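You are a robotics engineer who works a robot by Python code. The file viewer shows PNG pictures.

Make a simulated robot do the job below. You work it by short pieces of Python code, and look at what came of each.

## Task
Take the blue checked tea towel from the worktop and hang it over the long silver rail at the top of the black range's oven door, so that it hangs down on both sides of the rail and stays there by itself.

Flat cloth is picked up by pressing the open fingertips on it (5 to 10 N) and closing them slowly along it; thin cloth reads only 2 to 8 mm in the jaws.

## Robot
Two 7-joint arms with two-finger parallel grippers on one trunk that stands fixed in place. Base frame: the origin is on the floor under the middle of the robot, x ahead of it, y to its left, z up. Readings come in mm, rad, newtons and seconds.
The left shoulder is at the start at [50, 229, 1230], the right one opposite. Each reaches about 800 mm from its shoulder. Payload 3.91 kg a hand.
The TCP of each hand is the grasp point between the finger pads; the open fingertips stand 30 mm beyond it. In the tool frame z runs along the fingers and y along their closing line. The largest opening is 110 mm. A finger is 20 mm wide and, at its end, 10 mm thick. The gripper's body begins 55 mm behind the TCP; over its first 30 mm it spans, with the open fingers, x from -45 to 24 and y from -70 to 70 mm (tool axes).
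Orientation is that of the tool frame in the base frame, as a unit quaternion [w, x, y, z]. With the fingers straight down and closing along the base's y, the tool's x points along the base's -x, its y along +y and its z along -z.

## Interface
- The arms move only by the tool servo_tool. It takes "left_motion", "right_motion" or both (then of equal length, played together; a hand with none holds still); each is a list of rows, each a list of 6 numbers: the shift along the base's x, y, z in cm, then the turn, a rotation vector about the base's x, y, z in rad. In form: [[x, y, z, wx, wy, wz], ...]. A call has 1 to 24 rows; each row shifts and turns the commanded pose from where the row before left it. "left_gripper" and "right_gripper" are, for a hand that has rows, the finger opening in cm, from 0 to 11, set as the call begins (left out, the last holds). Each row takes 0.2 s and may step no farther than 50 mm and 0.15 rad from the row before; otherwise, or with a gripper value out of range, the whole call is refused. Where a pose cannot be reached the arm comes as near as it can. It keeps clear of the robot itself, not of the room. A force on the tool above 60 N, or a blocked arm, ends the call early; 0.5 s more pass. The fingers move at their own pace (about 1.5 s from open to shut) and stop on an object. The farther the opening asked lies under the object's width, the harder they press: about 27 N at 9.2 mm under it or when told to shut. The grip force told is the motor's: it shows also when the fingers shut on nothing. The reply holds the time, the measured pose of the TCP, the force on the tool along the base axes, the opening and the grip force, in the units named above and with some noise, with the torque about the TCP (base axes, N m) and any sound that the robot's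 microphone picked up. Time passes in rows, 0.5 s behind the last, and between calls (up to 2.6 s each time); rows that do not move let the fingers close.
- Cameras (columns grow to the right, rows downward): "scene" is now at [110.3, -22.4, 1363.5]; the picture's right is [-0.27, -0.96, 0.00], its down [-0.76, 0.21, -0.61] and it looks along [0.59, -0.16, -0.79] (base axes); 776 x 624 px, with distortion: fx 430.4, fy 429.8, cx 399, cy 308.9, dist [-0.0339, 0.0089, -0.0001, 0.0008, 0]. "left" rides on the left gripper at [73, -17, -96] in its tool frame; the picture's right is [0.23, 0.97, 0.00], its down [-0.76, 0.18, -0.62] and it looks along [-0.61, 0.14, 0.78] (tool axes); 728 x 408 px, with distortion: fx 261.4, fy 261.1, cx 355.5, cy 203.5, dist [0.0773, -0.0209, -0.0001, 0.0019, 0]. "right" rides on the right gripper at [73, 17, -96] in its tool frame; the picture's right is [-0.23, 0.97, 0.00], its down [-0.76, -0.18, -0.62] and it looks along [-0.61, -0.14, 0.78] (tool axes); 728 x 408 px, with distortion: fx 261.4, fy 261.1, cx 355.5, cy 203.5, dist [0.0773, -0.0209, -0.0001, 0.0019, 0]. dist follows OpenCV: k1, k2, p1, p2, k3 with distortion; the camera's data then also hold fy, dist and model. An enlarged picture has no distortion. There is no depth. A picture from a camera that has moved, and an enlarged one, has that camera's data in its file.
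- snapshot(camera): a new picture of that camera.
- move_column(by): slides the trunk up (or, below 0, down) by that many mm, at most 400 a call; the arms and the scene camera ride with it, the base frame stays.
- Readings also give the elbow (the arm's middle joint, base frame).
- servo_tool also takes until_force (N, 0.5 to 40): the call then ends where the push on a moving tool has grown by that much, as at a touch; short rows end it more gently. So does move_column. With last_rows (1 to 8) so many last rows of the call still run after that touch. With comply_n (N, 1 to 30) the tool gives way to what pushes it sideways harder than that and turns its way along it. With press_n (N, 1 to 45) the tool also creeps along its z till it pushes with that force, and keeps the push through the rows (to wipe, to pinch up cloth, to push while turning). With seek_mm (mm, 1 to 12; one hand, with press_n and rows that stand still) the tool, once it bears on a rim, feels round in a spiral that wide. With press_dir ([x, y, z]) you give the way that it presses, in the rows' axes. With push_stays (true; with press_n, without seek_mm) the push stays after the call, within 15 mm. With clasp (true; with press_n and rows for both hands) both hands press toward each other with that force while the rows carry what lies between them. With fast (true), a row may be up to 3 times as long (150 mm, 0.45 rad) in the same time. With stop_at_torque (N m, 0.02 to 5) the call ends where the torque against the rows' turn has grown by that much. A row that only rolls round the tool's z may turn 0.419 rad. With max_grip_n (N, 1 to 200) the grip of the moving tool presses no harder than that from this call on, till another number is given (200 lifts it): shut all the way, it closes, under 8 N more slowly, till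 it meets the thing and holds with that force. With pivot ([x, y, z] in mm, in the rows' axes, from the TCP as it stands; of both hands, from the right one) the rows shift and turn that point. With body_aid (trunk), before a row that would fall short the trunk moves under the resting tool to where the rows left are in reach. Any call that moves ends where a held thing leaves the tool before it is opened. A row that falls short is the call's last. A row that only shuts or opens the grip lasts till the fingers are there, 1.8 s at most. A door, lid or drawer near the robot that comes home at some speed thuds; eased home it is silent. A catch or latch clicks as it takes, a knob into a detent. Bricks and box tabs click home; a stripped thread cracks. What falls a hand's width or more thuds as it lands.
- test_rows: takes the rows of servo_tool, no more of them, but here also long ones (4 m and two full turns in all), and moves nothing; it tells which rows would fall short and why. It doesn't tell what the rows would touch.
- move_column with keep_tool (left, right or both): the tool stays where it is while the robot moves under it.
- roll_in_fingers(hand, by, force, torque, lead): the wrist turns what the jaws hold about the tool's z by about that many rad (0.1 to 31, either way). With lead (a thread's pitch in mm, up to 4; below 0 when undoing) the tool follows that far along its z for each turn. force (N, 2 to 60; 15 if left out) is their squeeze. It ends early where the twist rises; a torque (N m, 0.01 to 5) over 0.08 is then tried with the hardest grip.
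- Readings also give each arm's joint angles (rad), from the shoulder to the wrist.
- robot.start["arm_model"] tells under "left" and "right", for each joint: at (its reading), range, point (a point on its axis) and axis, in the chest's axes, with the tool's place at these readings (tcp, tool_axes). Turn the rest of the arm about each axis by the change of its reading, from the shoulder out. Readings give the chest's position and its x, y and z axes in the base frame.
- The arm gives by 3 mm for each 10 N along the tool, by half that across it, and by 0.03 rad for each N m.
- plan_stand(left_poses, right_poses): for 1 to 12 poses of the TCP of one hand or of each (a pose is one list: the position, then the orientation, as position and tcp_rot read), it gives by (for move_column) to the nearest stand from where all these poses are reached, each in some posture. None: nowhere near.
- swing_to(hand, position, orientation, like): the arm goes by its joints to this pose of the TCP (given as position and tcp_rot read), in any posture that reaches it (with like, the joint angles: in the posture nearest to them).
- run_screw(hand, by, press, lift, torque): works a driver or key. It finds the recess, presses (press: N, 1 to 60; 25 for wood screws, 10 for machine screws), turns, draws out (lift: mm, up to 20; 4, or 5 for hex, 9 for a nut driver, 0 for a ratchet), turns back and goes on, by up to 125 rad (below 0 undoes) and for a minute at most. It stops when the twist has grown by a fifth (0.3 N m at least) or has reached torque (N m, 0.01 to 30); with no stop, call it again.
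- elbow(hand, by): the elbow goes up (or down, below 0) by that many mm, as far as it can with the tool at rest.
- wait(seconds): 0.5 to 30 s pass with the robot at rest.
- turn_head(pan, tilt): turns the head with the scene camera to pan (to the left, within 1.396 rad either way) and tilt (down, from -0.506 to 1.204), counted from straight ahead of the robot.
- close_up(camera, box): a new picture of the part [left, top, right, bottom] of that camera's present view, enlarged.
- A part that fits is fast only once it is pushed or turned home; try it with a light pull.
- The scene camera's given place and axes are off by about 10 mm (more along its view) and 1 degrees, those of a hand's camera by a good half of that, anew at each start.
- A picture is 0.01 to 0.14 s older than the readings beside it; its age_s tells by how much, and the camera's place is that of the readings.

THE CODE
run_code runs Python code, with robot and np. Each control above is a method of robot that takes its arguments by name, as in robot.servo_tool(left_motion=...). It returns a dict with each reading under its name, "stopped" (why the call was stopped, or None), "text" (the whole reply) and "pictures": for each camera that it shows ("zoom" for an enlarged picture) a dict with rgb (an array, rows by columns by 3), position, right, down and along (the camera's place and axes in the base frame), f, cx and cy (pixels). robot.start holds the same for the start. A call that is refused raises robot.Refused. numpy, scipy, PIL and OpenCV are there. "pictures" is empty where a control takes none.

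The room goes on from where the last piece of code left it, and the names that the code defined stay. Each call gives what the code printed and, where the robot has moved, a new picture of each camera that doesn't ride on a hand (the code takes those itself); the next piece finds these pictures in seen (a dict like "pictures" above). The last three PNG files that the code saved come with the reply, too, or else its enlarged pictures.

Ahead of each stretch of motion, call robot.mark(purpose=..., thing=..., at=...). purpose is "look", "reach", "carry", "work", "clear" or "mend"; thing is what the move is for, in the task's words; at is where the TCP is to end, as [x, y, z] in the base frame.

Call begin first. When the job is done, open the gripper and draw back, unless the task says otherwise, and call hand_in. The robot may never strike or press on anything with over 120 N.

Request:
begin()

```text
The code runs in /workdir/runs/start0.
t: 0.0
left_position: [352.5, -7.8, 1202.5]
left_tcp_rot: [0.001, 0.0, 1.0, 0.0]
left_wrist_force: [0.5, 0.2, -0.4]
left_torque: [-0.01, 0.0, -0.02]
left_gripper_width: 109.9
left_finger_force: 0.0
left_joint angles: [2.011, 0.262, -1.513, 1.77, -1.119, 1.648, -1.6]
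left_elbow: [324.9, 290.9, 1361.3]
right_position: [239.2, -340.8, 1180.1]
right_tcp_rot: [0.001, 0.0, 1.0, 0.001]
right_wrist_force: [-0.2, 0.2, -0.3]
right_torque: [0.02, 0.01, 0.01]
right_gripper_width: 109.9
right_finger_force: 0.0
right_joint angles: [0.791, 1.745, -0.229, 2.391, -1.054, 1.85, -2.335]
right_elbow: [29.2, -536.4, 1276.9]
trunk travel left (down, up): [-450.0, 53.0]
chest position: [-0.2, -0.6, 1229.4]
chest axes: [[1.0, 0.0, 0.0], [0.0, 1.0, 0.0], [0.0, 0.0, 1.0]]
head pan, tilt: [-0.271, 0.913]
at 0 s; pictures: scene
```

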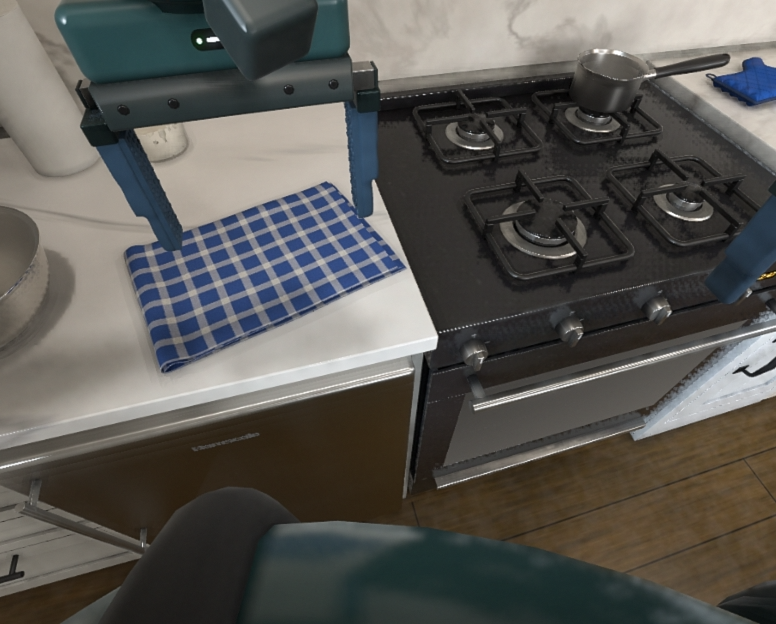

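```python
import numpy as np, cv2
from PIL import Image
print(robot.start.keys())
print(robot.start['arm_model'])
P0 = robot.start['pictures']
for k,v in P0.items(): print(k,{a:b for a,b in v.items() if a!='rgb'})
L0=robot.snapshot(camera='left'); R0=robot.snapshot(camera='right')
print(L0['text'])
def save(p,n): Image.fromarray(p['rgb']).save(n)
pl0=L0['pictures']['left']; pr0=R0['pictures']['right']
for v in (pl0,pr0): print({a:b for a,b in v.items() if a!='rgb'})
save(pl0,'l0.png'); save(pr0,'r0.png')
```

```text
dict_keys(['stopped', 'text', 't', 'left_position', 'left_tcp_rot', 'left_wrist_force', 'left_torque', 'left_gripper_width', 'left_finger_force', 'left_joint angles', 'left_elbow', 'right_position', 'right_tcp_rot', 'right_wrist_force', 'right_torque', 'right_gripper_width', 'right_finger_force', 'right_joint angles', 'right_elbow', 'trunk travel left (down, up)', 'chest position', 'chest axes', 'head pan, tilt', 'pictures', 'arm_model'])
{'left': {'at': [2.01097, 0.26145, -1.51355, 1.77064, -1.11876, 1.64689, -1.60117], 'range': [[-1.15192, 2.96706], [-0.40143, 2.56563], [-2.56563, 2.56563], [0.03491, 2.51327], [-2.86234, 2.86234], [-2.00713, 2.00713], [-3.00197, 3.00197]], 'point': [[50.0, 164.6, 0.0], [50.0, 229.0, 0.0], [131.3, 253.0, 38.3], [325.1, 289.8, 130.9], [346.1, 195.4, 147.0], [352.5, -7.9, 162.6], [352.5, -7.9, 107.6]], 'axis': [[0.0, -1.0, 0.0], [-0.4262, 0.0, 0.9046], [-0.8739, -0.2584, -0.4117], [0.4389, -0.0554, -0.8968], [-0.0314, 0.9965, -0.0769], [0.9995, 0.0315, 0.0002], [-0.0002, 0.0008, 1.0]], 'slides': [False, False, False, False, False, False, False], 'tcp': [352.5, -8.1, -27.4], 'tool_axes': [[-1.0, -0.0011, -0.0002], [-0.0011, 1.0, -0.0008], [0.0002, -0.0008, -1.0]]}, 'right': {'at': [0.79046, 1.74533, -0.22899, 2.39145, -1.05435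, 1.84935, -2.33612], 'range': [[-1.15192, 2.96706], [-0.40143, 2.56563], [-2.56563, 2.56563], [0.03491, 2.51327], [-2.86234, 2.86234], [-2.00713, 2.00713], [-3.00197, 3.00197]], 'point': [[50.0, -164.6, 0.0], [50.0, -229.0, 0.0], [38.5, -320.6, 11.4], [28.6, -535.1, 48.6], [103.2, -482.5, 84.5], [239.0, -341.0, 140.7], [239.0, -341.0, 85.7]], 'axis': [[0.0, -1.0, 0.0], [-0.7035, 0.0, -0.7107], [-0.1234, -0.9848, 0.1221], [-0.522, 0.1691, 0.836], [0.6657, 0.6936, 0.2754], [-0.7215, 0.6924, 0.0001], [0.0002, 0.0003, -1.0]], 'slides': [False, False, False, False, False, False, False], 'tcp': [239.0, -341.0, -49.3], 'tool_axes': [[-1.0, -0.0004, -0.0002], [-0.0004, 1.0, 0.0003], [0.0002, 0.0003, -1.0]]}}
scene {'position': array([ 110.3,  -22.4, 1363.5]), 'right': array([-0.267 , -0.9637,  0.    ]), 'down': array([-0.7622,  0.2112, -0.6119]), 'along': array([ 0.5896, -0.1634, -0.791 ]), 'f': 430.4, 'cx': 399.0, 'cy': 308.9, 'fy': 429.8, 'dist': array([-0.0339,  0.0089, -0.0001,  0.0008,  0.    ]), 'model': 'radial', 'age_s': 0.014}
right {'position': array([ 166.9, -324.5, 1275.7]), 'right': array([2.270e-01, 9.739e-01, 8.000e-04]), 'down': array([ 0.7611, -0.178 ,  0.6236]), 'along': array([ 0.6075, -0.1409, -0.7817]), 'f': 261.4, 'cx': 355.5, 'cy': 203.5, 'fy': 261.1, 'dist': array([ 0.0773, -0.0209, -0.0001,  0.0019,  0.    ]), 'model': 'radial', 'age_s': 0.045}
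left {'position': array([ 280. ,  -26.3, 1299.6]), 'right': array([-2.275e-01,  9.738e-01,  8.000e-04]), 'down': array([0.7604, 0.1771, 0.6248]), 'along': array([ 0.6083,  0.1428, -0.7808]), 'f': 261.4, 'cx': 355.5, 'cy': 203.5, 'fy': 261.1, 'dist': array([ 0.0773, -0.0209, -0.0001,  0.0019,  0.    ]), 'model': 'radial', 'age_s': 0.039}
taken
{'position': array([ 280. ,  -26.3, 1299.6]), 'right': array([-2.275e-01,  9.738e-01,  8.000e-04]), 'down': array([0.7604, 0.1771, 0.6248]), 'along': array([ 0.6083,  0.1428, -0.7808]), 'f': 261.4, 'cx': 355.5, 'cy': 203.5, 'fy': 261.1, 'dist': array([ 0.0773, -0.0209, -0.0001,  0.0019,  0.    ]), 'model': 'radial', 'age_s': 0.039}
{'position': array([ 166.9, -324.5, 1275.7]), 'right': array([2.270e-01, 9.739e-01, 8.000e-04]), 'down': array([ 0.7611, -0.178 ,  0.6236]), 'along': array([ 0.6075, -0.1409, -0.7817]), 'f': 261.4, 'cx': 355.5, 'cy': 203.5, 'fy': 261.1, 'dist': array([ 0.0773, -0.0209, -0.0001,  0.0019,  0.    ]), 'model': 'radial', 'age_s': 0.045}
at 0 s; pictures: l0.png, r0.png
```

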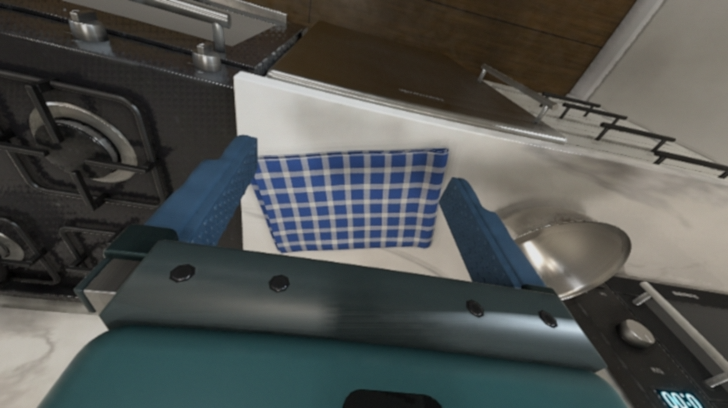

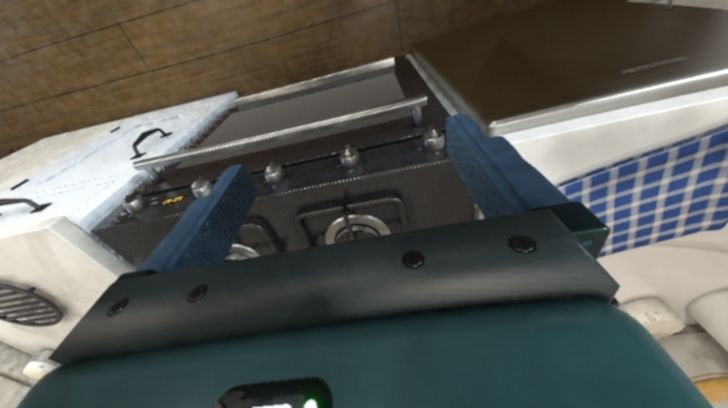

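```python
def cu(cam,box,n):
    r=robot.close_up(camera=cam,box=box); p=r['pictures']['zoom']; save(p,n); print(n,p['rgb'].shape,{a:b for a,b in p.items() if a!='rgb'}); return p
zs1=cu('scene',[100,160,440,400],'zs1.png')
zs2=cu('scene',[400,280,776,520],'zs2.png')
zl1=cu('left',[220,120,480,280],'zl1.png')
```

```text
zs1.png (628, 776, 3) {'position': array([ 110.3,  -22.4, 1363.5]), 'right': array([-0.267 , -0.9637,  0.    ]), 'down': array([-0.7622,  0.2112, -0.6119]), 'along': array([ 0.5896, -0.1634, -0.791 ]), 'f': 964.9, 'cx': 683.6, 'cy': 380.4, 'age_s': 0.014}
zs2.png (628, 776, 3) {'position': array([ 110.3,  -22.4, 1363.5]), 'right': array([-0.267 , -0.9637,  0.    ]), 'down': array([-0.7622,  0.2112, -0.6119]), 'along': array([ 0.5896, -0.1634, -0.791 ]), 'f': 867.0, 'cx': -2.0, 'cy': 125.6, 'age_s': 0.014}
zl1.png (409, 728, 3) {'position': array([ 280. ,  -26.3, 1299.6]), 'right': array([-2.275e-01,  9.738e-01,  8.000e-04]), 'down': array([0.7604, 0.1771, 0.6248]), 'along': array([ 0.6083,  0.1428, -0.7808]), 'f': 671.6, 'cx': 378.3, 'cy': 213.0, 'age_s': 0.039}
at 0 s; pictures: zs1.png, zs2.png, zl1.png
```

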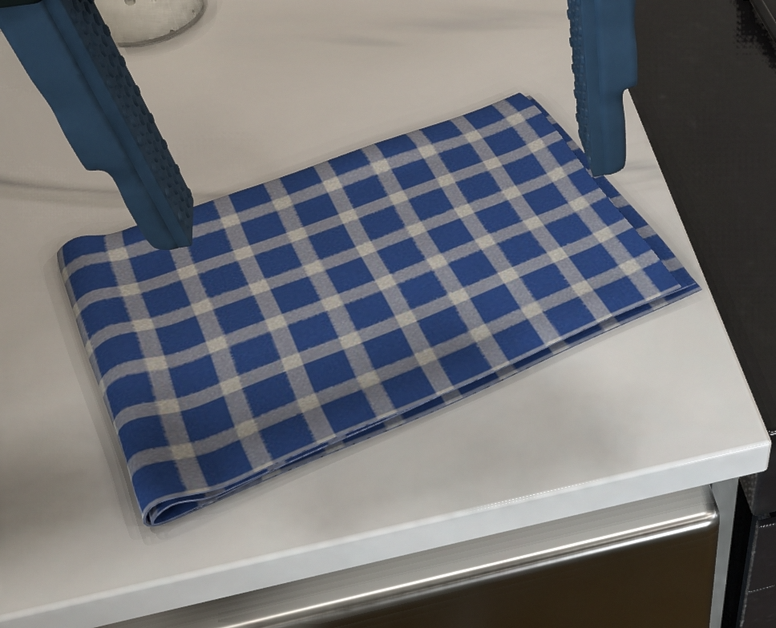

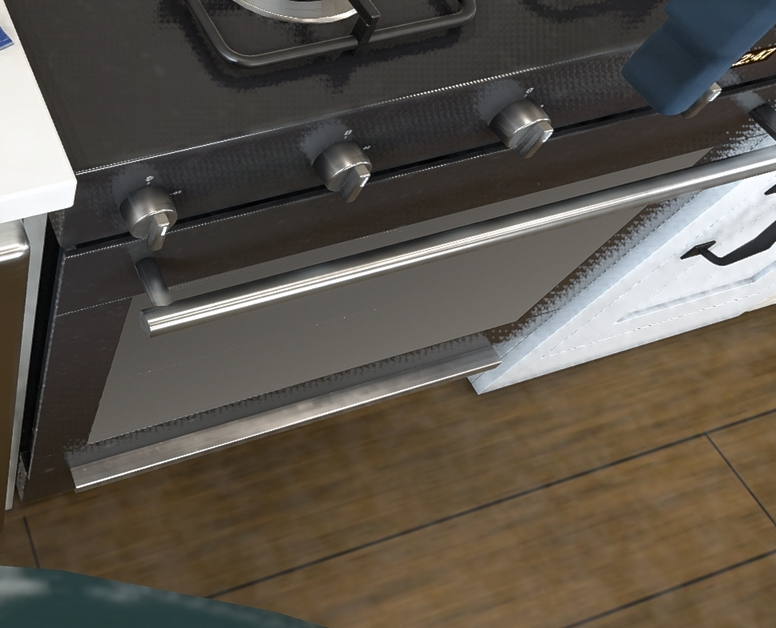

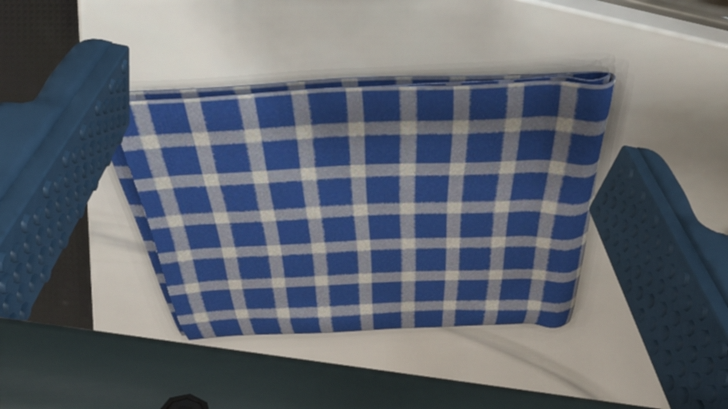

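```python
zs3=cu('scene',[130,300,260,390],'zs3.png')
zs4=cu('scene',[310,170,420,290],'zs4.png')
zr1=cu('right',[320,50,500,170],'zr1.png')
```

```text
zs3.png (628, 776, 3) {'position': array([ 110.3,  -22.4, 1363.5]), 'right': array([-0.267 , -0.9637,  0.    ]), 'down': array([-0.7622,  0.2112, -0.6119]), 'along': array([ 0.5896, -0.1634, -0.791 ]), 'f': 2503.2, 'cx': 1588.0, 'cy': 100.9, 'age_s': 0.014}
zs4.png (628, 776, 3) {'position': array([ 110.3,  -22.4, 1363.5]), 'right': array([-0.267 , -0.9637,  0.    ]), 'down': array([-0.7622,  0.2112, -0.6119]), 'along': array([ 0.5896, -0.1634, -0.791 ]), 'f': 2238.2, 'cx': 566.0, 'cy': 726.8, 'age_s': 0.014}
zr1.png (409, 728, 3) {'position': array([ 166.9, -324.5, 1275.7]), 'right': array([2.270e-01, 9.739e-01, 8.000e-04]), 'down': array([ 0.7611, -0.178 ,  0.6236]), 'along': array([ 0.6075, -0.1409, -0.7817]), 'f': 910.6, 'cx': 180.1, 'cy': 522.7, 'age_s': 0.045}
at 0 s; pictures: zs3.png, zs4.png, zr1.png
```

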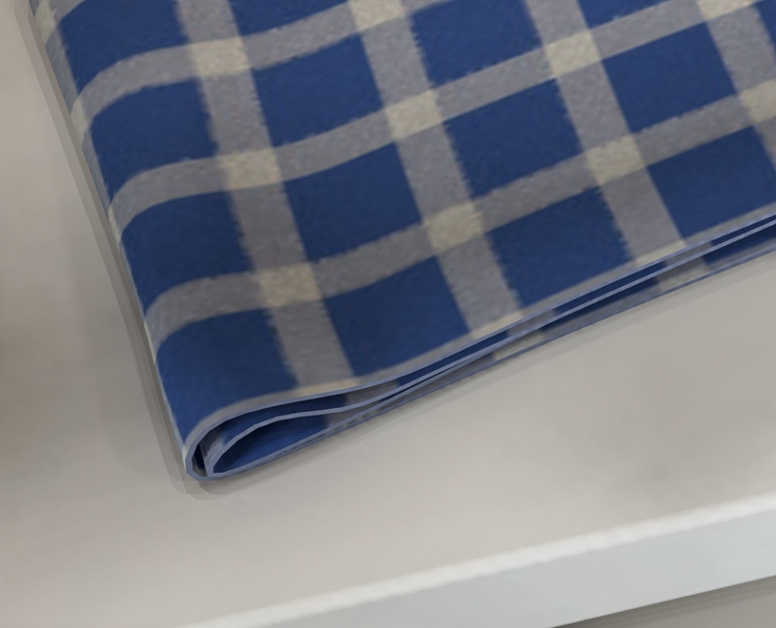

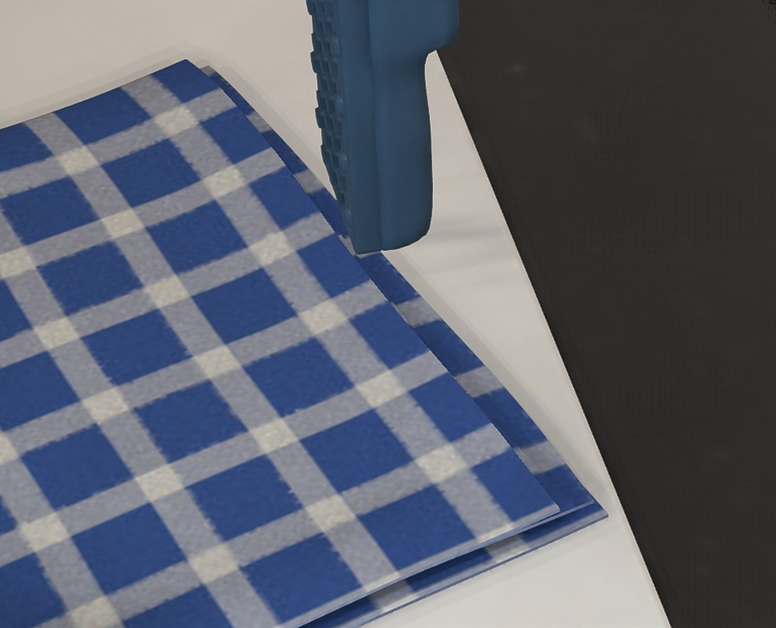

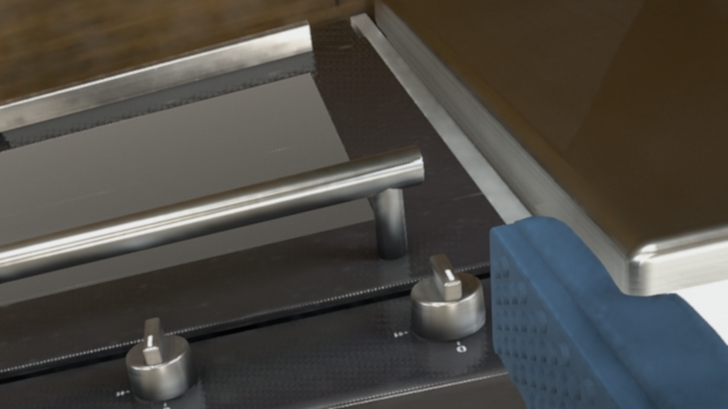

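```python
zs5=cu('scene',[420,320,560,430],'zs5.png')
zr2=cu('right',[100,110,280,230],'zr2.png')
zl2=cu('left',[130,0,310,100],'zl2.png')
```

```text
zs5.png (628, 776, 3) {'position': array([ 110.3,  -22.4, 1363.5]), 'right': array([-0.267 , -0.9637,  0.    ]), 'down': array([-0.7622,  0.2112, -0.6119]), 'along': array([ 0.5896, -0.1634, -0.791 ]), 'f': 2368.7, 'cx': -115.7, 'cy': -52.3, 'age_s': 0.014}
zr2.png (409, 728, 3) {'position': array([ 166.9, -324.5, 1275.7]), 'right': array([2.270e-01, 9.739e-01, 8.000e-04]), 'down': array([ 0.7611, -0.178 ,  0.6236]), 'along': array([ 0.6075, -0.1409, -0.7817]), 'f': 899.9, 'cx': 912.6, 'cy': 317.8, 'age_s': 0.045}
zl2.png (409, 728, 3) {'position': array([ 280. ,  -26.3, 1299.6]), 'right': array([-2.275e-01,  9.738e-01,  8.000e-04]), 'down': array([0.7604, 0.1771, 0.6248]), 'along': array([ 0.6083,  0.1428, -0.7808]), 'f': 1098.0, 'cx': 910.0, 'cy': 824.5, 'age_s': 0.039}
at 0 s; pictures: zs5.png, zr2.png, zl2.png
```

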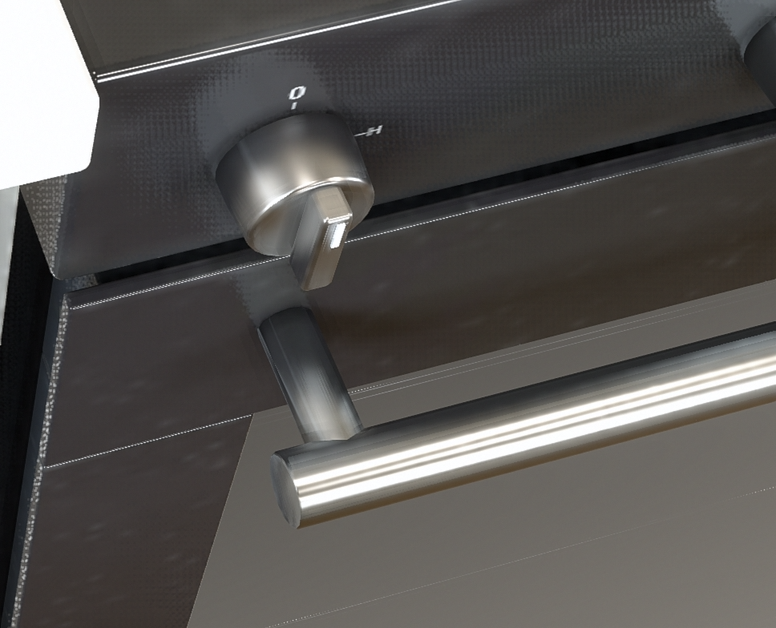

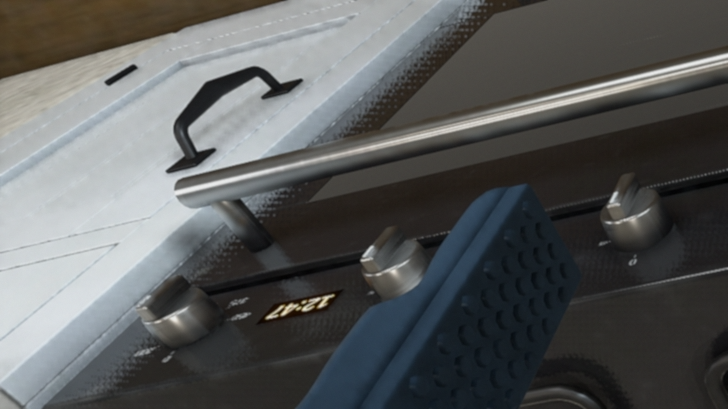

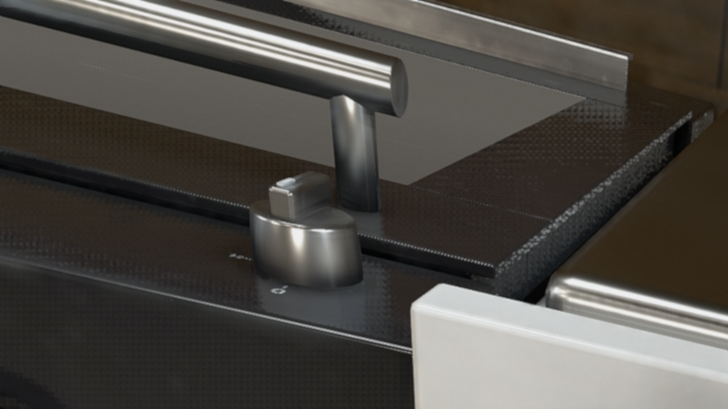

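```python
def ray(p,u,v):
    if 'dist' in p and p.get('dist') is not None:
        K=np.array([[p['f'],0,p['cx']],[0,p.get('fy',p['f']),p['cy']],[0,0,1]])
        x,y=cv2.undistortPoints(np.array([[[u,v]]],float),K,np.array(p['dist']))[0,0]
    else: x,y=(u-p['cx'])/p['f'],(v-p['cy'])/p['f']
    d=x*p['right']+y*p['down']+p['along']; return np.array(p['position'],float),d/np.linalg.norm(d)
def tri(*obs):
    A=np.zeros((3,3));b=np.zeros(3);rs=[ray(*o) for o in obs]
    for o,d in rs:
        M=np.eye(3)-np.outer(d,d);A+=M;b+=M@o
    X=np.linalg.solve(A,b)
    return X.round(1),[round(float(np.linalg.norm(np.cross(X-o,d))),1) for o,d in rs]
def onz(p,u,v,z):
    o,d=ray(p,u,v); return (o+d*(z-o[2])/d[2]).round(1)
def onx(p,u,v,x):
    o,d=ray(p,u,v); return (o+d*(x-o[0])/d[0]).round(1)
def proj(p,X):
    X=np.atleast_2d(X)-p['position']; c=np.stack([X@p['right'],X@p['down'],X@p['along']],1)
    K=np.array([[p['f'],0,p['cx']],[0,p.get('fy',p['f']),p['cy']],[0,0,1]])
    return cv2.projectPoints(c.astype(float),np.zeros(3),np.zeros(3),K,np.array(p.get('dist',np.zeros(5)),float))[0][:,0]
print('rail left end',tri((zs5,285,490),(zr1,421,166),(zl2,399,87)))
print('post foot',tri((zs5,284,322),(zr1,392,250),(zl2,358,205)))
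print('knob1 mark',tri((zs5,337,233),(zr1,447,274),(zl2,288,183)))
print('knob1 0',tri((zs5,296,93),(zr1,461,348),(zl2,279,290)))
print('counter corner',tri((zs5,99,98),(zl2,413,303)), tri((P0['scene'],437,337),(pl0,234,77)))
print('towel near left',tri((zs1,148,522),(zl1,612,77)))
print('towel far right',tri((zs1,521,94),(zl1,188,338)))
print('towel far left',tri((zs1,62,246),(zl1,568,323)))
print('knob2',tri((zs2,361,182),(zr1,151,340)))
print('door corner',tri((zs5,70,309),(zl2,497,268)))
print('glass corner',tri((zs5,252,414),(zl2,408,185)))
```

```text
rail left end (array([ 371.9, -224.2,  716.3]), [8.8, 3.7, 11.8])
post foot (array([ 423.3, -245.2,  715. ]), [8.7, 5.7, 12.7])
knob1 mark (array([ 396.2, -232.7,  817.1]), [6.7, 4.5, 10.4])
knob1 0 (array([ 429.9, -231.3,  837.1]), [6.9, 4.0, 10.3])
counter corner (array([ 413.3, -167.1,  882.2]), [6.9, 6.9]) (array([ 415.4, -167.5,  878.4]), [8.1, 8.1])
towel near left (array([463.8, 198.3, 861. ]), [8.2, 8.2])
towel far right (array([720.4, -74. , 935.8]), [7.5, 7.5])
towel far left (array([716.3, 270.8, 863.9]), [8.6, 8.6])
knob2 (array([ 399.5, -395.5,  803.3]), [0.4, 0.4])
door corner (array([ 436.9, -179.2,  731.6]), [9.1, 9.1])
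glass corner (array([ 432.3, -249.8,  636.8]), [11.0, 11.0])
at 0 s; pictures: none, as the robot has not moved
```

```python
zr3=cu('right',[480,60,728,260],'zr3.png')
zs6=cu('scene',[640,240,776,400],'zs6.png')
zl3=cu('left',[40,0,240,100],'zl3.png')
```

```text
zr3.png (409, 728, 3) {'position': array([ 166.9, -324.5, 1275.7]), 'right': array([2.270e-01, 9.739e-01, 8.000e-04]), 'down': array([ 0.7611, -0.178 ,  0.6236]), 'along': array([ 0.6075, -0.1409, -0.7817]), 'f': 550.1, 'cx': -16.7, 'cy': 292.0, 'age_s': 0.045}
zs6.png (628, 776, 3) {'position': array([ 110.3,  -22.4, 1363.5]), 'right': array([-0.267 , -0.9637,  0.    ]), 'down': array([-0.7622,  0.2112, -0.6119]), 'along': array([ 0.5896, -0.1634, -0.791 ]), 'f': 1653.0, 'cx': -817.9, 'cy': 270.4, 'age_s': 0.014}
zl3.png (409, 728, 3) {'position': array([ 280. ,  -26.3, 1299.6]), 'right': array([-2.275e-01,  9.738e-01,  8.000e-04]), 'down': array([0.7604, 0.1771, 0.6248]), 'along': array([ 0.6083,  0.1428, -0.7808]), 'f': 1021.0, 'cx': 1161.3, 'cy': 775.4, 'age_s': 0.039}
at 0 s; pictures: zr3.png, zs6.png, zl3.png
```

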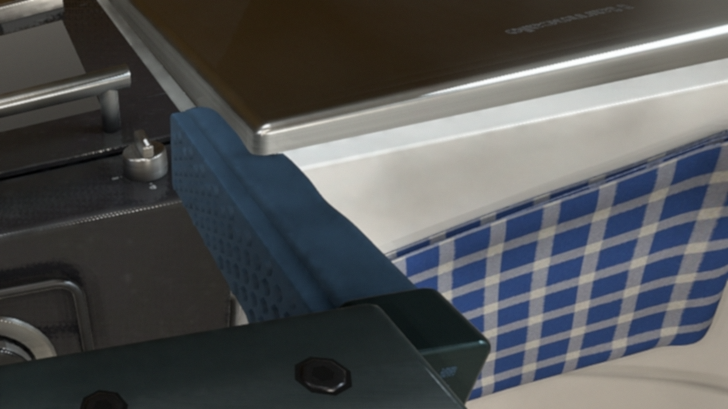

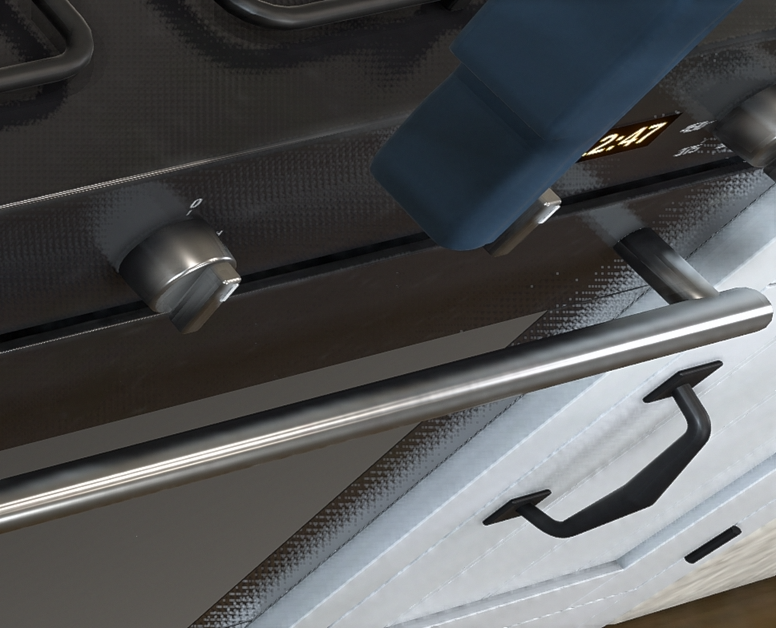

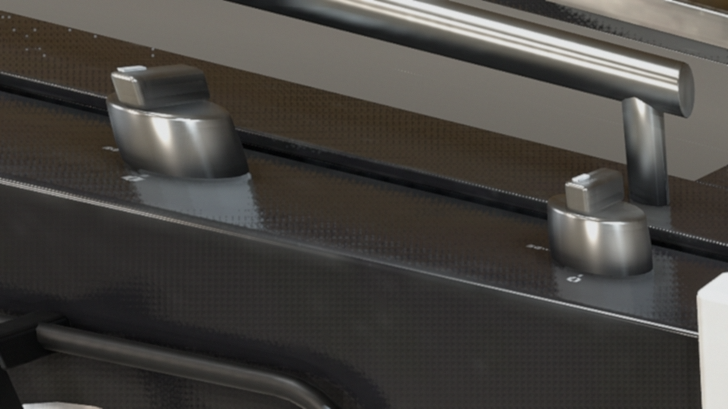

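```python
from scipy import ndimage as ndi
def cross(p,sig,poly,name,nms):
    im=p['rgb'].astype(float); r=im[...,0]
    g=ndi.gaussian_filter(r,sig)
    m=np.zeros(r.shape,np.uint8); cv2.fillPoly(m,[np.array(poly,np.int32)],1)
    mx=(g==ndi.maximum_filter(g,nms))&(m>0)
    pts=[]
    for v,u in zip(*np.nonzero(mx)):
        du=0.5*(g[v,u-1]-g[v,u+1])/(g[v,u-1]-2*g[v,u]+g[v,u+1]); dv=0.5*(g[v-1,u]-g[v+1,u])/(g[v-1,u]-2*g[v,u]+g[v+1,u])
        pts.append((u+du,v+dv))
    out=cv2.resize(p['rgb'],None,fx=1.6,fy=1.6)
    for i,(u,v) in enumerate(pts):
        cv2.circle(out,(int(u*1.6),int(v*1.6)),2,(255,0,0),-1); cv2.putText(out,str(i),(int(u*1.6)+3,int(v*1.6)-3),0,0.45,(255,255,0),1)
    Image.fromarray(out).save(name); return np.array(pts)
cs=cross(zs1,5,[(90,265),(515,112),(660,272),(160,470)],'a.png',17)
cl=cross(zl1,4,[(140,112),(595,105),(560,312),(192,322)],'b.png',15)
cr=cross(zr3,3,[(440,268),(722,170),(700,320),(495,378)],'c.png',11)
```

```text
at 0 s; pictures: a.png, b.png, c.png
```

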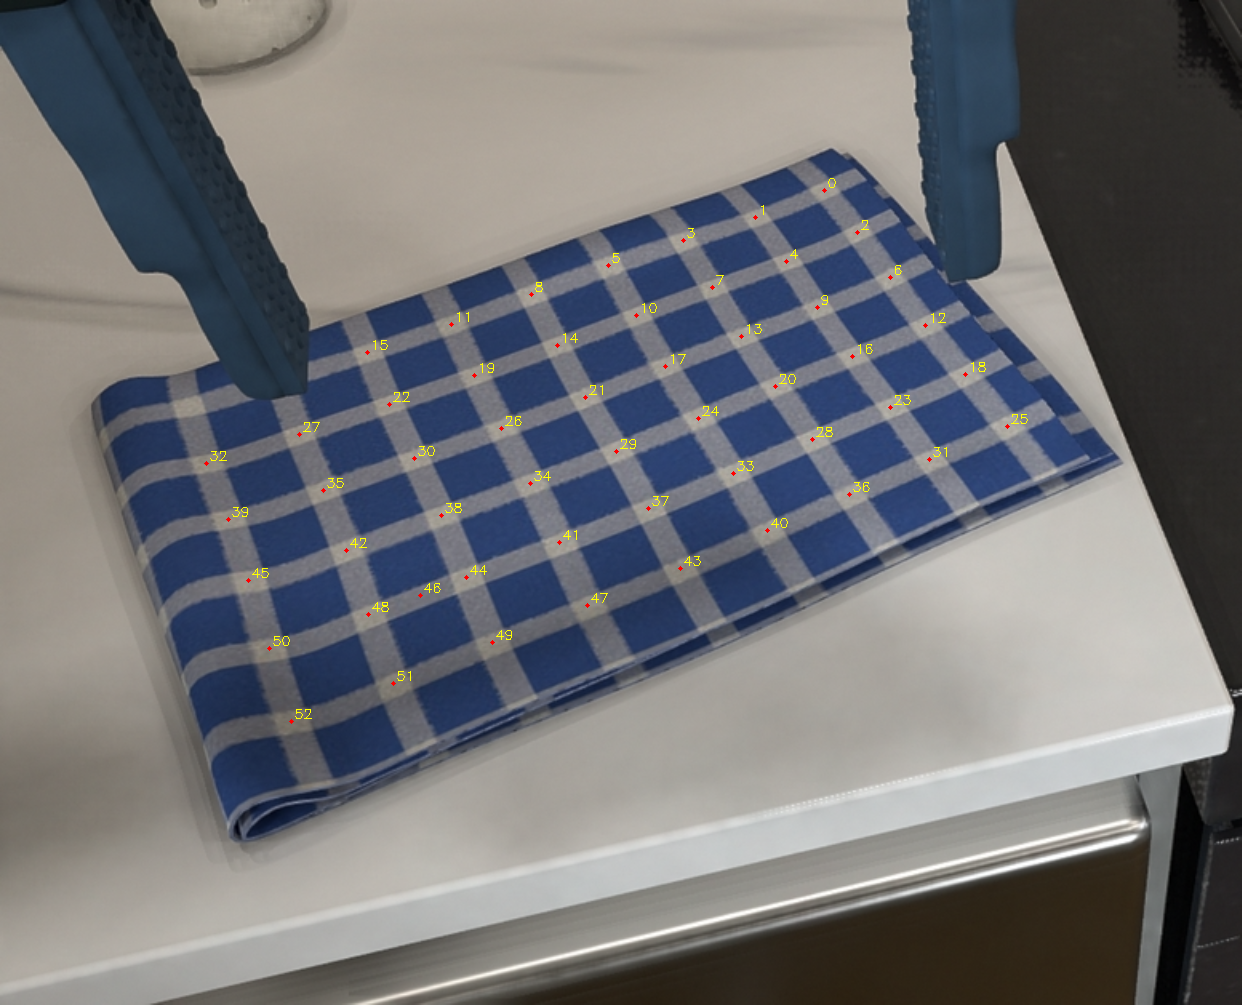

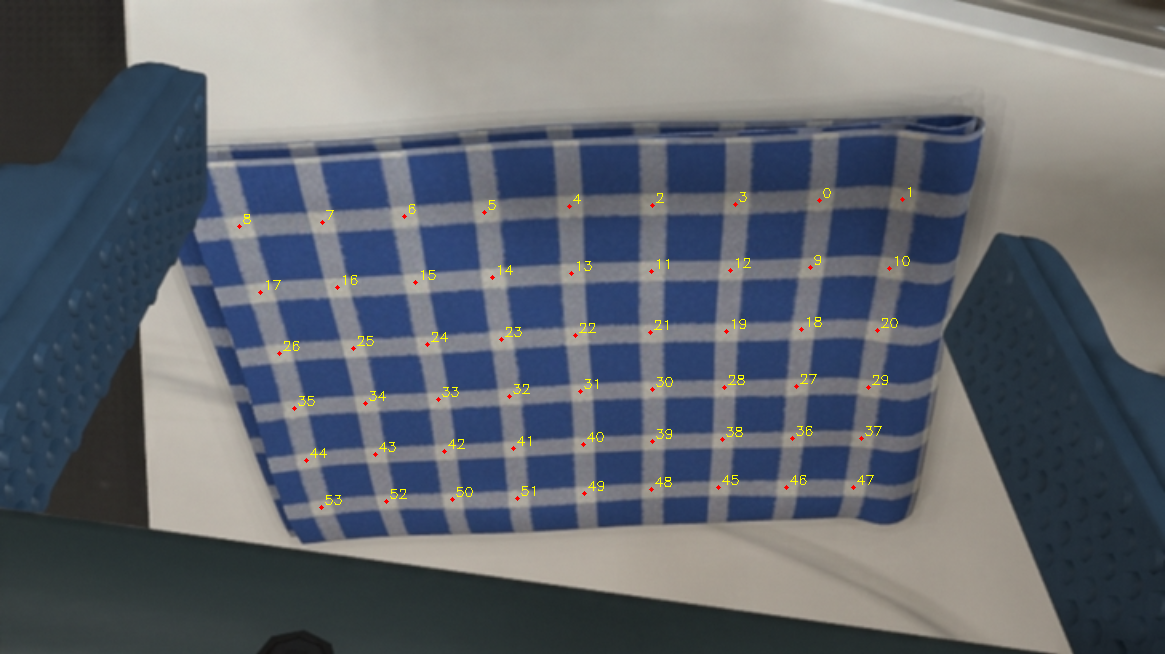

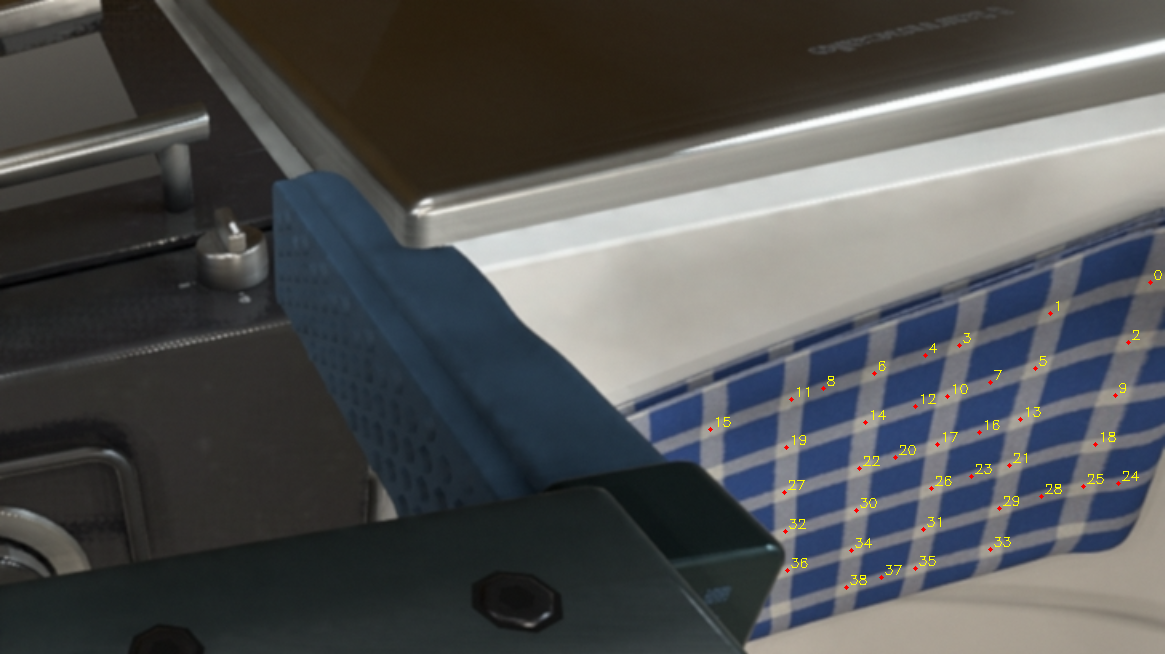

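```python
from scipy.optimize import least_squares
from scipy.spatial.transform import Rotation as Rot
GS=[[52,51,49,47,43,40,36,31,25],[50,48,44,41,37,33,28,23,18],[45,42,38,34,29,24,20,16,12],[39,35,30,26,21,17,13,9,6],[32,27,22,19,14,10,7,4,2],[None,None,15,11,8,5,3,1,0]]
GL=[[1,0,3,2,4,5,6,7,8],[10,9,12,11,13,14,15,16,17],[20,18,19,21,22,23,24,25,26],[29,27,28,30,31,32,33,34,35],[37,36,38,39,40,41,42,43,44],[47,46,45,48,49,51,50,52,53]]
GR={(0,0):0,(0,1):2,(0,2):9,(0,3):18,(0,4):25,(1,0):1,(1,1):5,(1,2):13,(1,3):21,(1,4):29,(1,5):33,(2,0):3,(2,1):10,(2,2):17,(2,3):26,(2,4):31,(2,5):35,(3,0):6,(3,1):14,(3,2):22,(3,3):30,(3,4):34,(3,5):38,(4,0):11,(4,1):19,(4,2):27,(4,3):32,(4,4):36,(5,0):15}
OBS={}
for j in range(6):
    for i in range(9):
        o=[('l',zl1,*cl[GL[j][i]])]
        if GS[j][i] is not None: o.append(('s',zs1,*cs[GS[j][i]]))
        if (i,j) in GR: o.append(('r',zr3,*cr[GR[(i,j)]]))
        if len(o)>1: OBS[('g',i,j)]=o
OBS['railL']=[('s',zs5,285,490),('r',zr1,421,166),('l',zl2,399,87)]
OBS['railR']=[('s',zs6,764,308),('r',zr2,182,193)]
OBS['k1']=[('s',zs5,337,233),('r',zr1,447,274),('l',zl2,288,183)]
OBS['k1o']=[('s',zs5,296,93),('r',zr1,461,348),('l',zl2,279,290)]
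OBS['k2']=[('s',zs2,361,182),('r',zr1,151,340),('l',zl3,131,69)]
OBS['k3']=[('s',zs6,229,290),('r',zr2,617,210)]
OBS['k3o']=[('s',zs6,196,203),('r',zr2,632,261)]
OBS['k4']=[('s',zs6,548,212),('r',zr2,371,263)]
OBS['door']=[('s',zs5,70,309),('l',zl2,497,268)]
OBS['glass']=[('s',zs5,252,414),('l',zl2,408,185),('r',zr1,377,217)][:2]
OBS['cc']=[('s',zs5,99,98),('l',zl2,413,303)]
OBS['postL']=[('s',zs5,284,325),('r',zr1,392,248),('l',zl2,358,203)]
OBS['postR']=[('s',zs6,636,243),('r',zr2,259,240)]
OBS['lowL']=[('s',zs2,77,490),('l',zl2,630,56),('r',zr1,308,22)]
OBS['hand1']=[('s',zs6,722,362),('r',zr2,166,171)]
OBS['hand2']=[('s',zs6,484,524),('r',zr2,303,80)]
def corr(p,c):
    q=dict(p); Rm=Rot.from_rotvec(c[3:]).as_matrix()
    q['position']=np.array(p['position'])+c[:3]
    for k in ('right','down','along'): q[k]=Rm@np.array(p[k])
    return q
def pj(p,X):
    X=X-p['position']; z=X@p['along']; return np.array([p['f']*(X@p['right'])/z+p['cx'],p['f']*(X@p['down'])/z+p['cy']])
keys=list(OBS); X0=np.array([tri(*[o[1:] for o in OBS[k]])[0] for k in keys])
ci={'s':0,'l':1,'r':2}
def res(x):
    C=x[:18].reshape(3,6); X=x[18:].reshape(-1,3); r=[]
    Rm=[Rot.from_rotvec(c[3:]).as_matrix() for c in C]
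    D=dict(zip(keys,X))
    for k,Xk in D.items():
        for c,p,u,v in OBS[k]:
            i=ci[c]; Y=Rm[i].T@(Xk-p['position']-C[i,:3]); z=Y@p['along']
            sg=(0.45 if c!='s' else 0.5)*p['f']/(430 if c=='s' else 261)*(1 if k[0]=='g' and k!='glass' else 1.3)
            r+= [(p['f']*(Y@p['right'])/z+p['cx']-u)/sg,(p['f']*(Y@p['down'])/z+p['cy']-v)/sg]
    for i,(sp,sr) in enumerate([(6,0.010),(3.5,0.006),(3.5,0.006)]): r+=list(C[i,:3]/sp)+list(C[i,3:]/sr)
    zz=np.array([D[k][2] for k in keys if isinstance(k,tuple) and k[1]>=2 and 1<=k[2]<=4]); r+=list((zz-zz.mean())/1.5)
    r+=[(D['railL'][2]-D['railR'][2])/1,(D['k1'][2]-D['k2'][2])/1,(D['k1'][2]-D['k3'][2])/1,(D['k1'][2]-D['k4'][2])/1,(D['k1o'][2]-D['k3o'][2])/1,(D['hand1'][2]-D['hand2'][2])/1]
    return np.array(r)
sol=least_squares(res,np.r_[np.zeros(18),X0.ravel()],loss='soft_l1',x_scale='jac')
C=sol.x[:18].reshape(3,6); D=dict(zip(keys,sol.x[18:].reshape(-1,3)))
np.set_printoptions(suppress=True,precision=3,linewidth=150)
print(C, np.sqrt(np.mean(sol.fun**2)))
for k in keys:
    if not isinstance(k,tuple) or (k[1] in(0,1,4,8) and k[2] in (0,2,4,5)): print(k,D[k].round(1))
cov=np.linalg.inv(sol.jac.T@sol.jac); i=18+3*keys.index('railL'); print(np.sqrt(np.diag(cov)[i:i+3]))
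```

```text
[[ 9.776 -1.091 -3.976 -0.016  0.007 -0.001]
 [-3.934  2.041  0.824  0.01   0.005  0.003]
 [ 0.904 -1.525  0.327 -0.002 -0.005 -0.005]] 0.7923963967266198
('g', 0, 0) [477.6 158.3 906.6]
('g', 1, 0) [487.4 125.  903.8]
('g', 4, 0) [514.   21.2 904.2]
('g', 8, 0) [ 555.9 -115.8  904. ]
('g', 0, 2) [544.5 174.5 908.9]
('g', 1, 2) [555.5 141.8 903.8]
('g', 4, 2) [582.6  39.  903.4]
('g', 8, 2) [624.  -95.8 903.7]
('g', 0, 4) [613.1 194.4 906.6]
('g', 1, 4) [624.1 161.2 903.3]
('g', 4, 4) [648.2  57.8 906. ]
('g', 8, 4) [693.1 -78.6 903.7]
('g', 1, 5) [657.4 169.6 904.7]
('g', 4, 5) [685.2  66.5 904.6]
('g', 8, 5) [726.7 -69.  904.1]
railL [ 372.9 -226.6  714.8]
railR [ 373.7 -916.6  714.8]
k1 [ 397.4 -234.5  816.5]
k1o [ 432.  -233.7  834.2]
k2 [ 397.8 -397.9  816.7]
k3 [ 400.8 -563.4  816.7]
k3o [ 433.3 -562.3  834. ]
k4 [ 402.3 -728.5  816.4]
door [ 428.6 -175.6  748.4]
glass [ 426.4 -247.   648.5]
cc [ 405.3 -162.7  896.7]
postL [ 424.2 -247.7  712.2]
postR [ 430.5 -907.3  698.8]
lowL [ 400.7 -234.   124.3]
hand1 [  469.9 -1298.5   382.9]
hand2 [  407.3 -1038.2   382.8]
[ 5.586  4.229 11.08 ]
at 0 s; pictures: none, as the robot has not moved
```

```python
import time
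S=lambda p:corr(p,C[0]); Lc=lambda p:corr(p,C[1]); Rc=lambda p:corr(p,C[2])
print('near left',onz(S(zs1),143,517,906),onz(Lc(zl1),615,79,906))
print('far left',onz(S(zs1),58,256,906),onz(Lc(zl1),571,318,906))
print('far right',onz(S(zs1),521,94,904),'near right',onz(S(zs1),680,286,904),onz(S(zs1),700,291,901))
print('left nose mid',onz(S(zs1),91,368,907),onz(Lc(zl1),590,210,907))
print('counter edge',onz(S(P0['scene']),0,437,900),onz(S(P0['scene']),437,337,900),onz(S(P0['scene']),376,180,900))
print('range top edge',onx(S(zs5),100,77,432),onx(S(zs6),10,205,433))
print('wall base',onz(Lc(pl0),575,92,0),onz(Lc(pl0),645,2,0))
print('bowl',onz(S(P0['scene']),40,240,980),'roll',onz(S(P0['scene']),70,175,900),'jar',onz(S(P0['scene']),165,160,900))
print('grate front',onz(S(P0['scene']),520,280,905),onz(S(P0['scene']),632,255,905))
AM=robot.start['arm_model']
def fk(h,q,chest=np.array([0,0,1229.4])):
    m=AM[h]; Rm=np.eye(3); t=np.zeros(3); pts=[]
    for i in range(7):
        a=np.array(m['axis'][i]); a=a/np.linalg.norm(a); p=np.array(m['point'][i])
        pts.append(Rm@p+t+chest)
        Ri=Rot.from_rotvec(a*(q[i]-m['at'][i])).as_matrix()
        t=Rm@(p-Ri@p)+t; Rm=Rm@Ri
    return Rm@np.array(m['tcp'])+t+chest, Rm@np.array(m['tool_axes']).T, np.array(pts)
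for q4 in (0.035,0.2,0.4,0.6,0.8):
    q=np.array(AM['right']['at']); q[3]=q4; _,_,pts=fk('right',q); print(q4,np.linalg.norm(pts[5]-pts[1]))
def quat(Rm):
    x,y,z,w=Rot.from_matrix(Rm).as_quat(); return [float(w),float(x),float(y),float(z)]
def mat(q): return Rot.from_quat([q[1],q[2],q[3],q[0]]).as_matrix()
w=np.array([0.963,0.27,0]); w/=np.linalg.norm(w); u=np.array([w[1],-w[0],0])
def pinchR(lean,camaway=True):
    z=np.sin(lean)*w-np.cos(lean)*np.array([0,0,1.]); y=u if camaway else -u; x=np.cross(y,z); return np.stack([x,y,z],1)
print(pinchR(0.3))
for lean in (10,15,18,20,22,25,30):
    Rm=pinchR(np.radians(lean)); tip=np.array([562,185,903.]); p=tip-30*Rm[:,2]
    r=robot.plan_stand(right_poses=[list(p)+quat(Rm)]); wr=p-190*Rm[:,2]
    print(lean,np.hypot(*(wr[:2]-[50,-229])).round(),wr[2].round(),r['text'])
```

```text
near left [439.6 176.7 906. ] [438.1 177.4 906. ]
far left [656.2 240.8 906. ] [656.5 241.5 906. ]
far right [755.7 -78.4 904. ] near right [ 530.6 -143.2  904. ] [ 525.8 -155.3  901. ]
left nose mid [551.9 211.5 907. ] [542.  206.8 907. ]
counter edge [399.3 347.7 900. ] [ 402.5 -160.8  900. ] [ 745.1 -163.3  900. ]
range top edge [ 432.  -175.8  863.4] [ 433.  -457.7  864.8]
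wall base [ 416.3 1063.7    0. ] [  82.6 1074.9    0. ]
bowl [623.9 305.5 980. ] roll [899.5 361.4 900. ] jar [903.3 198.8 900. ]
grate front [ 461.4 -304.4  905. ] [ 464.6 -492.2  905. ]
0.035 610.6760271856758
0.2 611.0166023345824
0.4 605.8604770579497
0.6 594.6524659340993
0.8 577.504652716463
[[ 0.92   0.27   0.285]
 [ 0.258 -0.963  0.08 ]
 [ 0.296  0.    -0.955]]
10 624.0 1120.0 by: None
15 607.0 1116.0 by: None
18 597.0 1112.0 by: None
20 590.0 1110.0 by: None
22 584.0 1107.0 by: None
25 574.0 1102.0 by: None
30 559.0 1094.0 by: -100.0
at 0 s; pictures: scene
```

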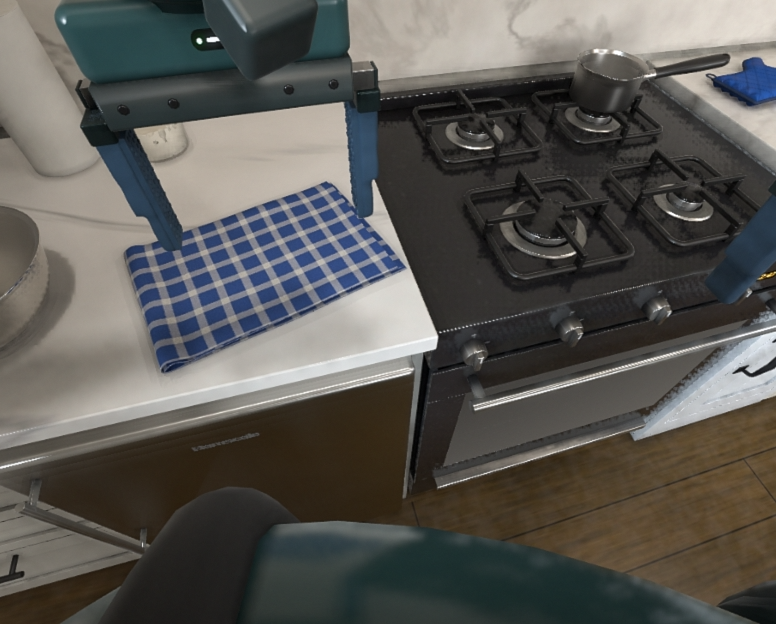

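```python
def ik(h,p,Rm,q0,cz=1229.4,wq=0.5):
    m=AM[h]; lo,hi=np.array(m['range']).T
    def f(q):
        P,Rq,_=fk(h,q,np.array([0,0,cz]))
        return np.r_[P-p,200*Rot.from_matrix(Rq@Rm.T).as_rotvec(),wq*(q-q0)]
    s=least_squares(f,np.clip(q0,lo+1e-3,hi-1e-3),bounds=(lo,hi)); return s.x,np.linalg.norm(s.fun[:6])
qr0=np.array(AM['right']['at'])
for camaway in (False,True):
  for lean in (24,27,30,33,36):
    Rm=pinchR(np.radians(lean),camaway); tip=np.array([556,185,903.]); p=tip-30*Rm[:,2]
    q,e=ik('right',p,Rm,np.array([1.5,-0.2,-1.4,0.8,-1,1,0.5 if camaway else -2.5]),1110)
    r=robot.plan_stand(right_poses=[list(p)+quat(Rm)])
    print(camaway,lean,q.round(2),round(e,1),fk('right',q,np.array([0,0,1110]))[2][3].round(),r['text'])
for lean in (0,5,10,15):
    Rm=pinchR(np.radians(lean),False); tip=np.array([632,-85,903.]); p=tip-30*Rm[:,2]
    print('free end',lean,robot.plan_stand(right_poses=[list(p)+quat(Rm)])['text'])
```

```text
False 24 [ 1.75 -0.37 -1.93  0.84 -1.51  1.12 -2.16] 0.0 [ 329. -100. 1153.] by: None
False 27 [ 1.76 -0.34 -1.94  0.92 -1.57  1.08 -2.08] 0.0 [ 332. -108. 1158.] by: 0.0
False 30 [ 1.77 -0.32 -1.95  1.   -1.64  1.05 -2.  ] 0.0 [ 334. -114. 1161.] by: 0.0
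False 33 [ 1.78 -0.3  -1.95  1.06 -1.73  1.03 -1.92] 0.0 [ 336. -119. 1162.] by: 0.0
False 36 [ 1.77 -0.28 -1.94  1.12 -1.83  1.03 -1.84] 0.0 [ 338. -125. 1160.] by: 0.0
True 24 [ 1.75 -0.37 -1.93  0.84 -1.51  1.12  0.98] 0.0 [ 329. -100. 1154.] by: None
True 27 [ 1.76 -0.34 -1.94  0.93 -1.57  1.08  1.06] 0.0 [ 332. -108. 1158.] by: None
True 30 [ 1.77 -0.32 -1.95  1.   -1.65  1.05  1.14] 0.0 [ 334. -114. 1160.] by: 0.0
True 33 [ 1.77 -0.3  -1.94  1.06 -1.74  1.04  1.22] 0.0 [ 337. -120. 1160.] by: -100.0
True 36 [ 1.76 -0.28 -1.93  1.12 -1.85  1.04  1.3 ] 0.0 [ 339. -126. 1157.] by: -100.0
free end 0 by: None
free end 5 by: -100.0
free end 10 by: -100.0
free end 15 by: -100.0
at 0 s; pictures: scene
```

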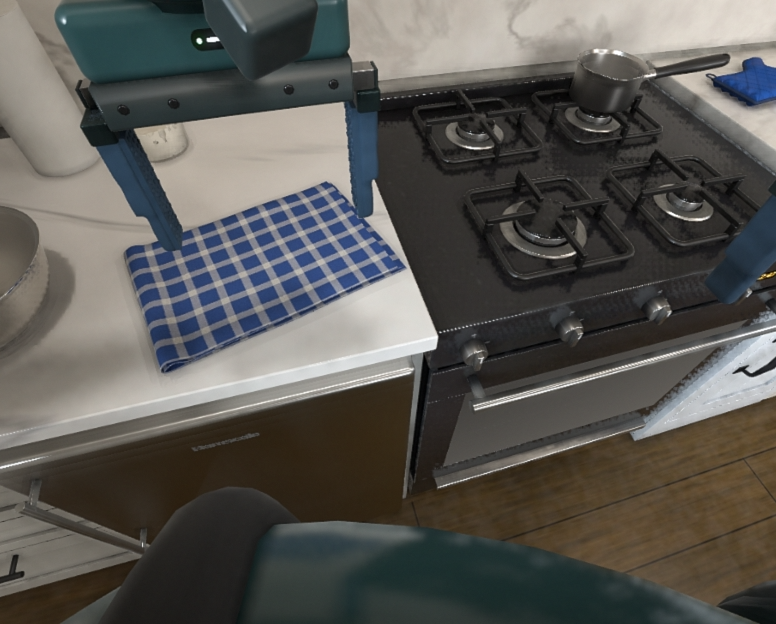

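```python
from scipy.spatial.transform import Slerp
from scipy.interpolate import CubicSpline, PchipInterpolator
ST={'r':robot.start}
def pose(h): r=ST['r']; return np.array(r[h+'_position'],float),mat(r[h+'_tcp_rot'])
def ease(n,a=0.2):
    t=(np.arange(n)+0.5)/n; v=np.minimum(1,np.minimum(t,1-t)/a); return np.r_[0,np.cumsum(v)/v.sum()]
def torows(Ps,Rs):
    return [[float(x) for x in np.r_[(Ps[i+1]-Ps[i])/10,Rot.from_matrix(Rs[i+1]@Rs[i].T).as_rotvec()]] for i in range(len(Ps)-1)]
def lim(rows): a=np.array(rows); return round(10*np.linalg.norm(a[:,:3],axis=1).max(),1),round(np.linalg.norm(a[:,3:],axis=1).max(),3)
def bez(pts,s):
    pts=[np.array(p,float)[None]*np.ones((len(s),1)) for p in pts]; s=np.array(s)[:,None]
    while len(pts)>1: pts=[(1-s)*a+s*b for a,b in zip(pts[:-1],pts[1:])]
    return pts[0]
def slerp(R0,R1,s): return Slerp([0,1],Rot.from_matrix([R0,R1]))(np.clip(s,0,1)).as_matrix()
def show(r):
    ST['r']=r; print(r['text'])
LEAN=np.radians(30); Rp=pinchR(LEAN,True)
tip=np.array([558,185.5,907.]); Pp=tip-30*Rp[:,2]; print(Pp)
robot.mark(purpose='reach',thing='blue checked tea towel',at=[float(v) for v in Pp])
show(robot.move_column(by=-100))
pr,Rr=pose('right'); plf,Rl=pose('left')
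Ppre=Pp+np.array([-8,-4,55])
s=ease(24,0.15)
Pr=bez([pr,pr+[120,20,0],Ppre+[-50,-160,60],Ppre],s); Rrs=slerp(Rr,Rp,s)
sl=np.r_[ease(17,0.25),np.ones(7)]
Pl=bez([plf,[340,230,1105],[270,420,1105]],sl); Rls=[Rl]*25
rowsR=torows(Pr,Rrs); rowsL=torows(Pl,Rls); print(lim(rowsR),lim(rowsL))
print(robot.test_rows(left_motion=rowsL,right_motion=rowsR)['text'])
```

```text
[543.557 181.451 932.981]
t: 1.8
left_position: [353.1, -8.3, 1103.0]
left_tcp_rot: [0.001, 0.001, 1.0, -0.001]
left_wrist_force: [-0.5, -0.3, -0.1]
left_torque: [-0.02, 0.02, 0.02]
left_gripper_width: 109.9
left_finger_force: 0.1
left_joint angles: [2.011, 0.262, -1.513, 1.77, -1.119, 1.648, -1.602]
left_elbow: [325.8, 292.1, 1261.1]
right_position: [238.1, -340.8, 1080.6]
right_tcp_rot: [0.001, 0.0, 1.0, 0.002]
right_wrist_force: [-0.3, 0.1, 0.6]
right_torque: [-0.02, -0.01, -0.02]
right_gripper_width: 109.9
right_finger_force: 0.1
right_joint angles: [0.799, 1.742, -0.237, 2.393, -1.056, 1.85, -2.335]
right_elbow: [28.2, -536.6, 1178.4]
trunk travel left (down, up): [-350.0, 153.0]
chest position: [0.3, 0.3, 1128.4]
chest axes: [[1.0, 0.0, 0.0002], [0.0, 1.0, -0.0001], [-0.0002, 0.0001, 1.0]]
head pan, tilt: [-0.271, 0.913]
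(np.float64(36.2), np.float64(0.141)) (np.float64(36.1), np.float64(0.0))
left hand would fall short: row 14, 15, 16 (row 14: joint 1, 6 at its end (1 is at the shoulder); short by 13.0 mm and 0.0 rad; another posture of the arm reaches the last pose; with body_aid the robot looks for a place from which the rows are in reach)
at 2 s; pictures: scene
```

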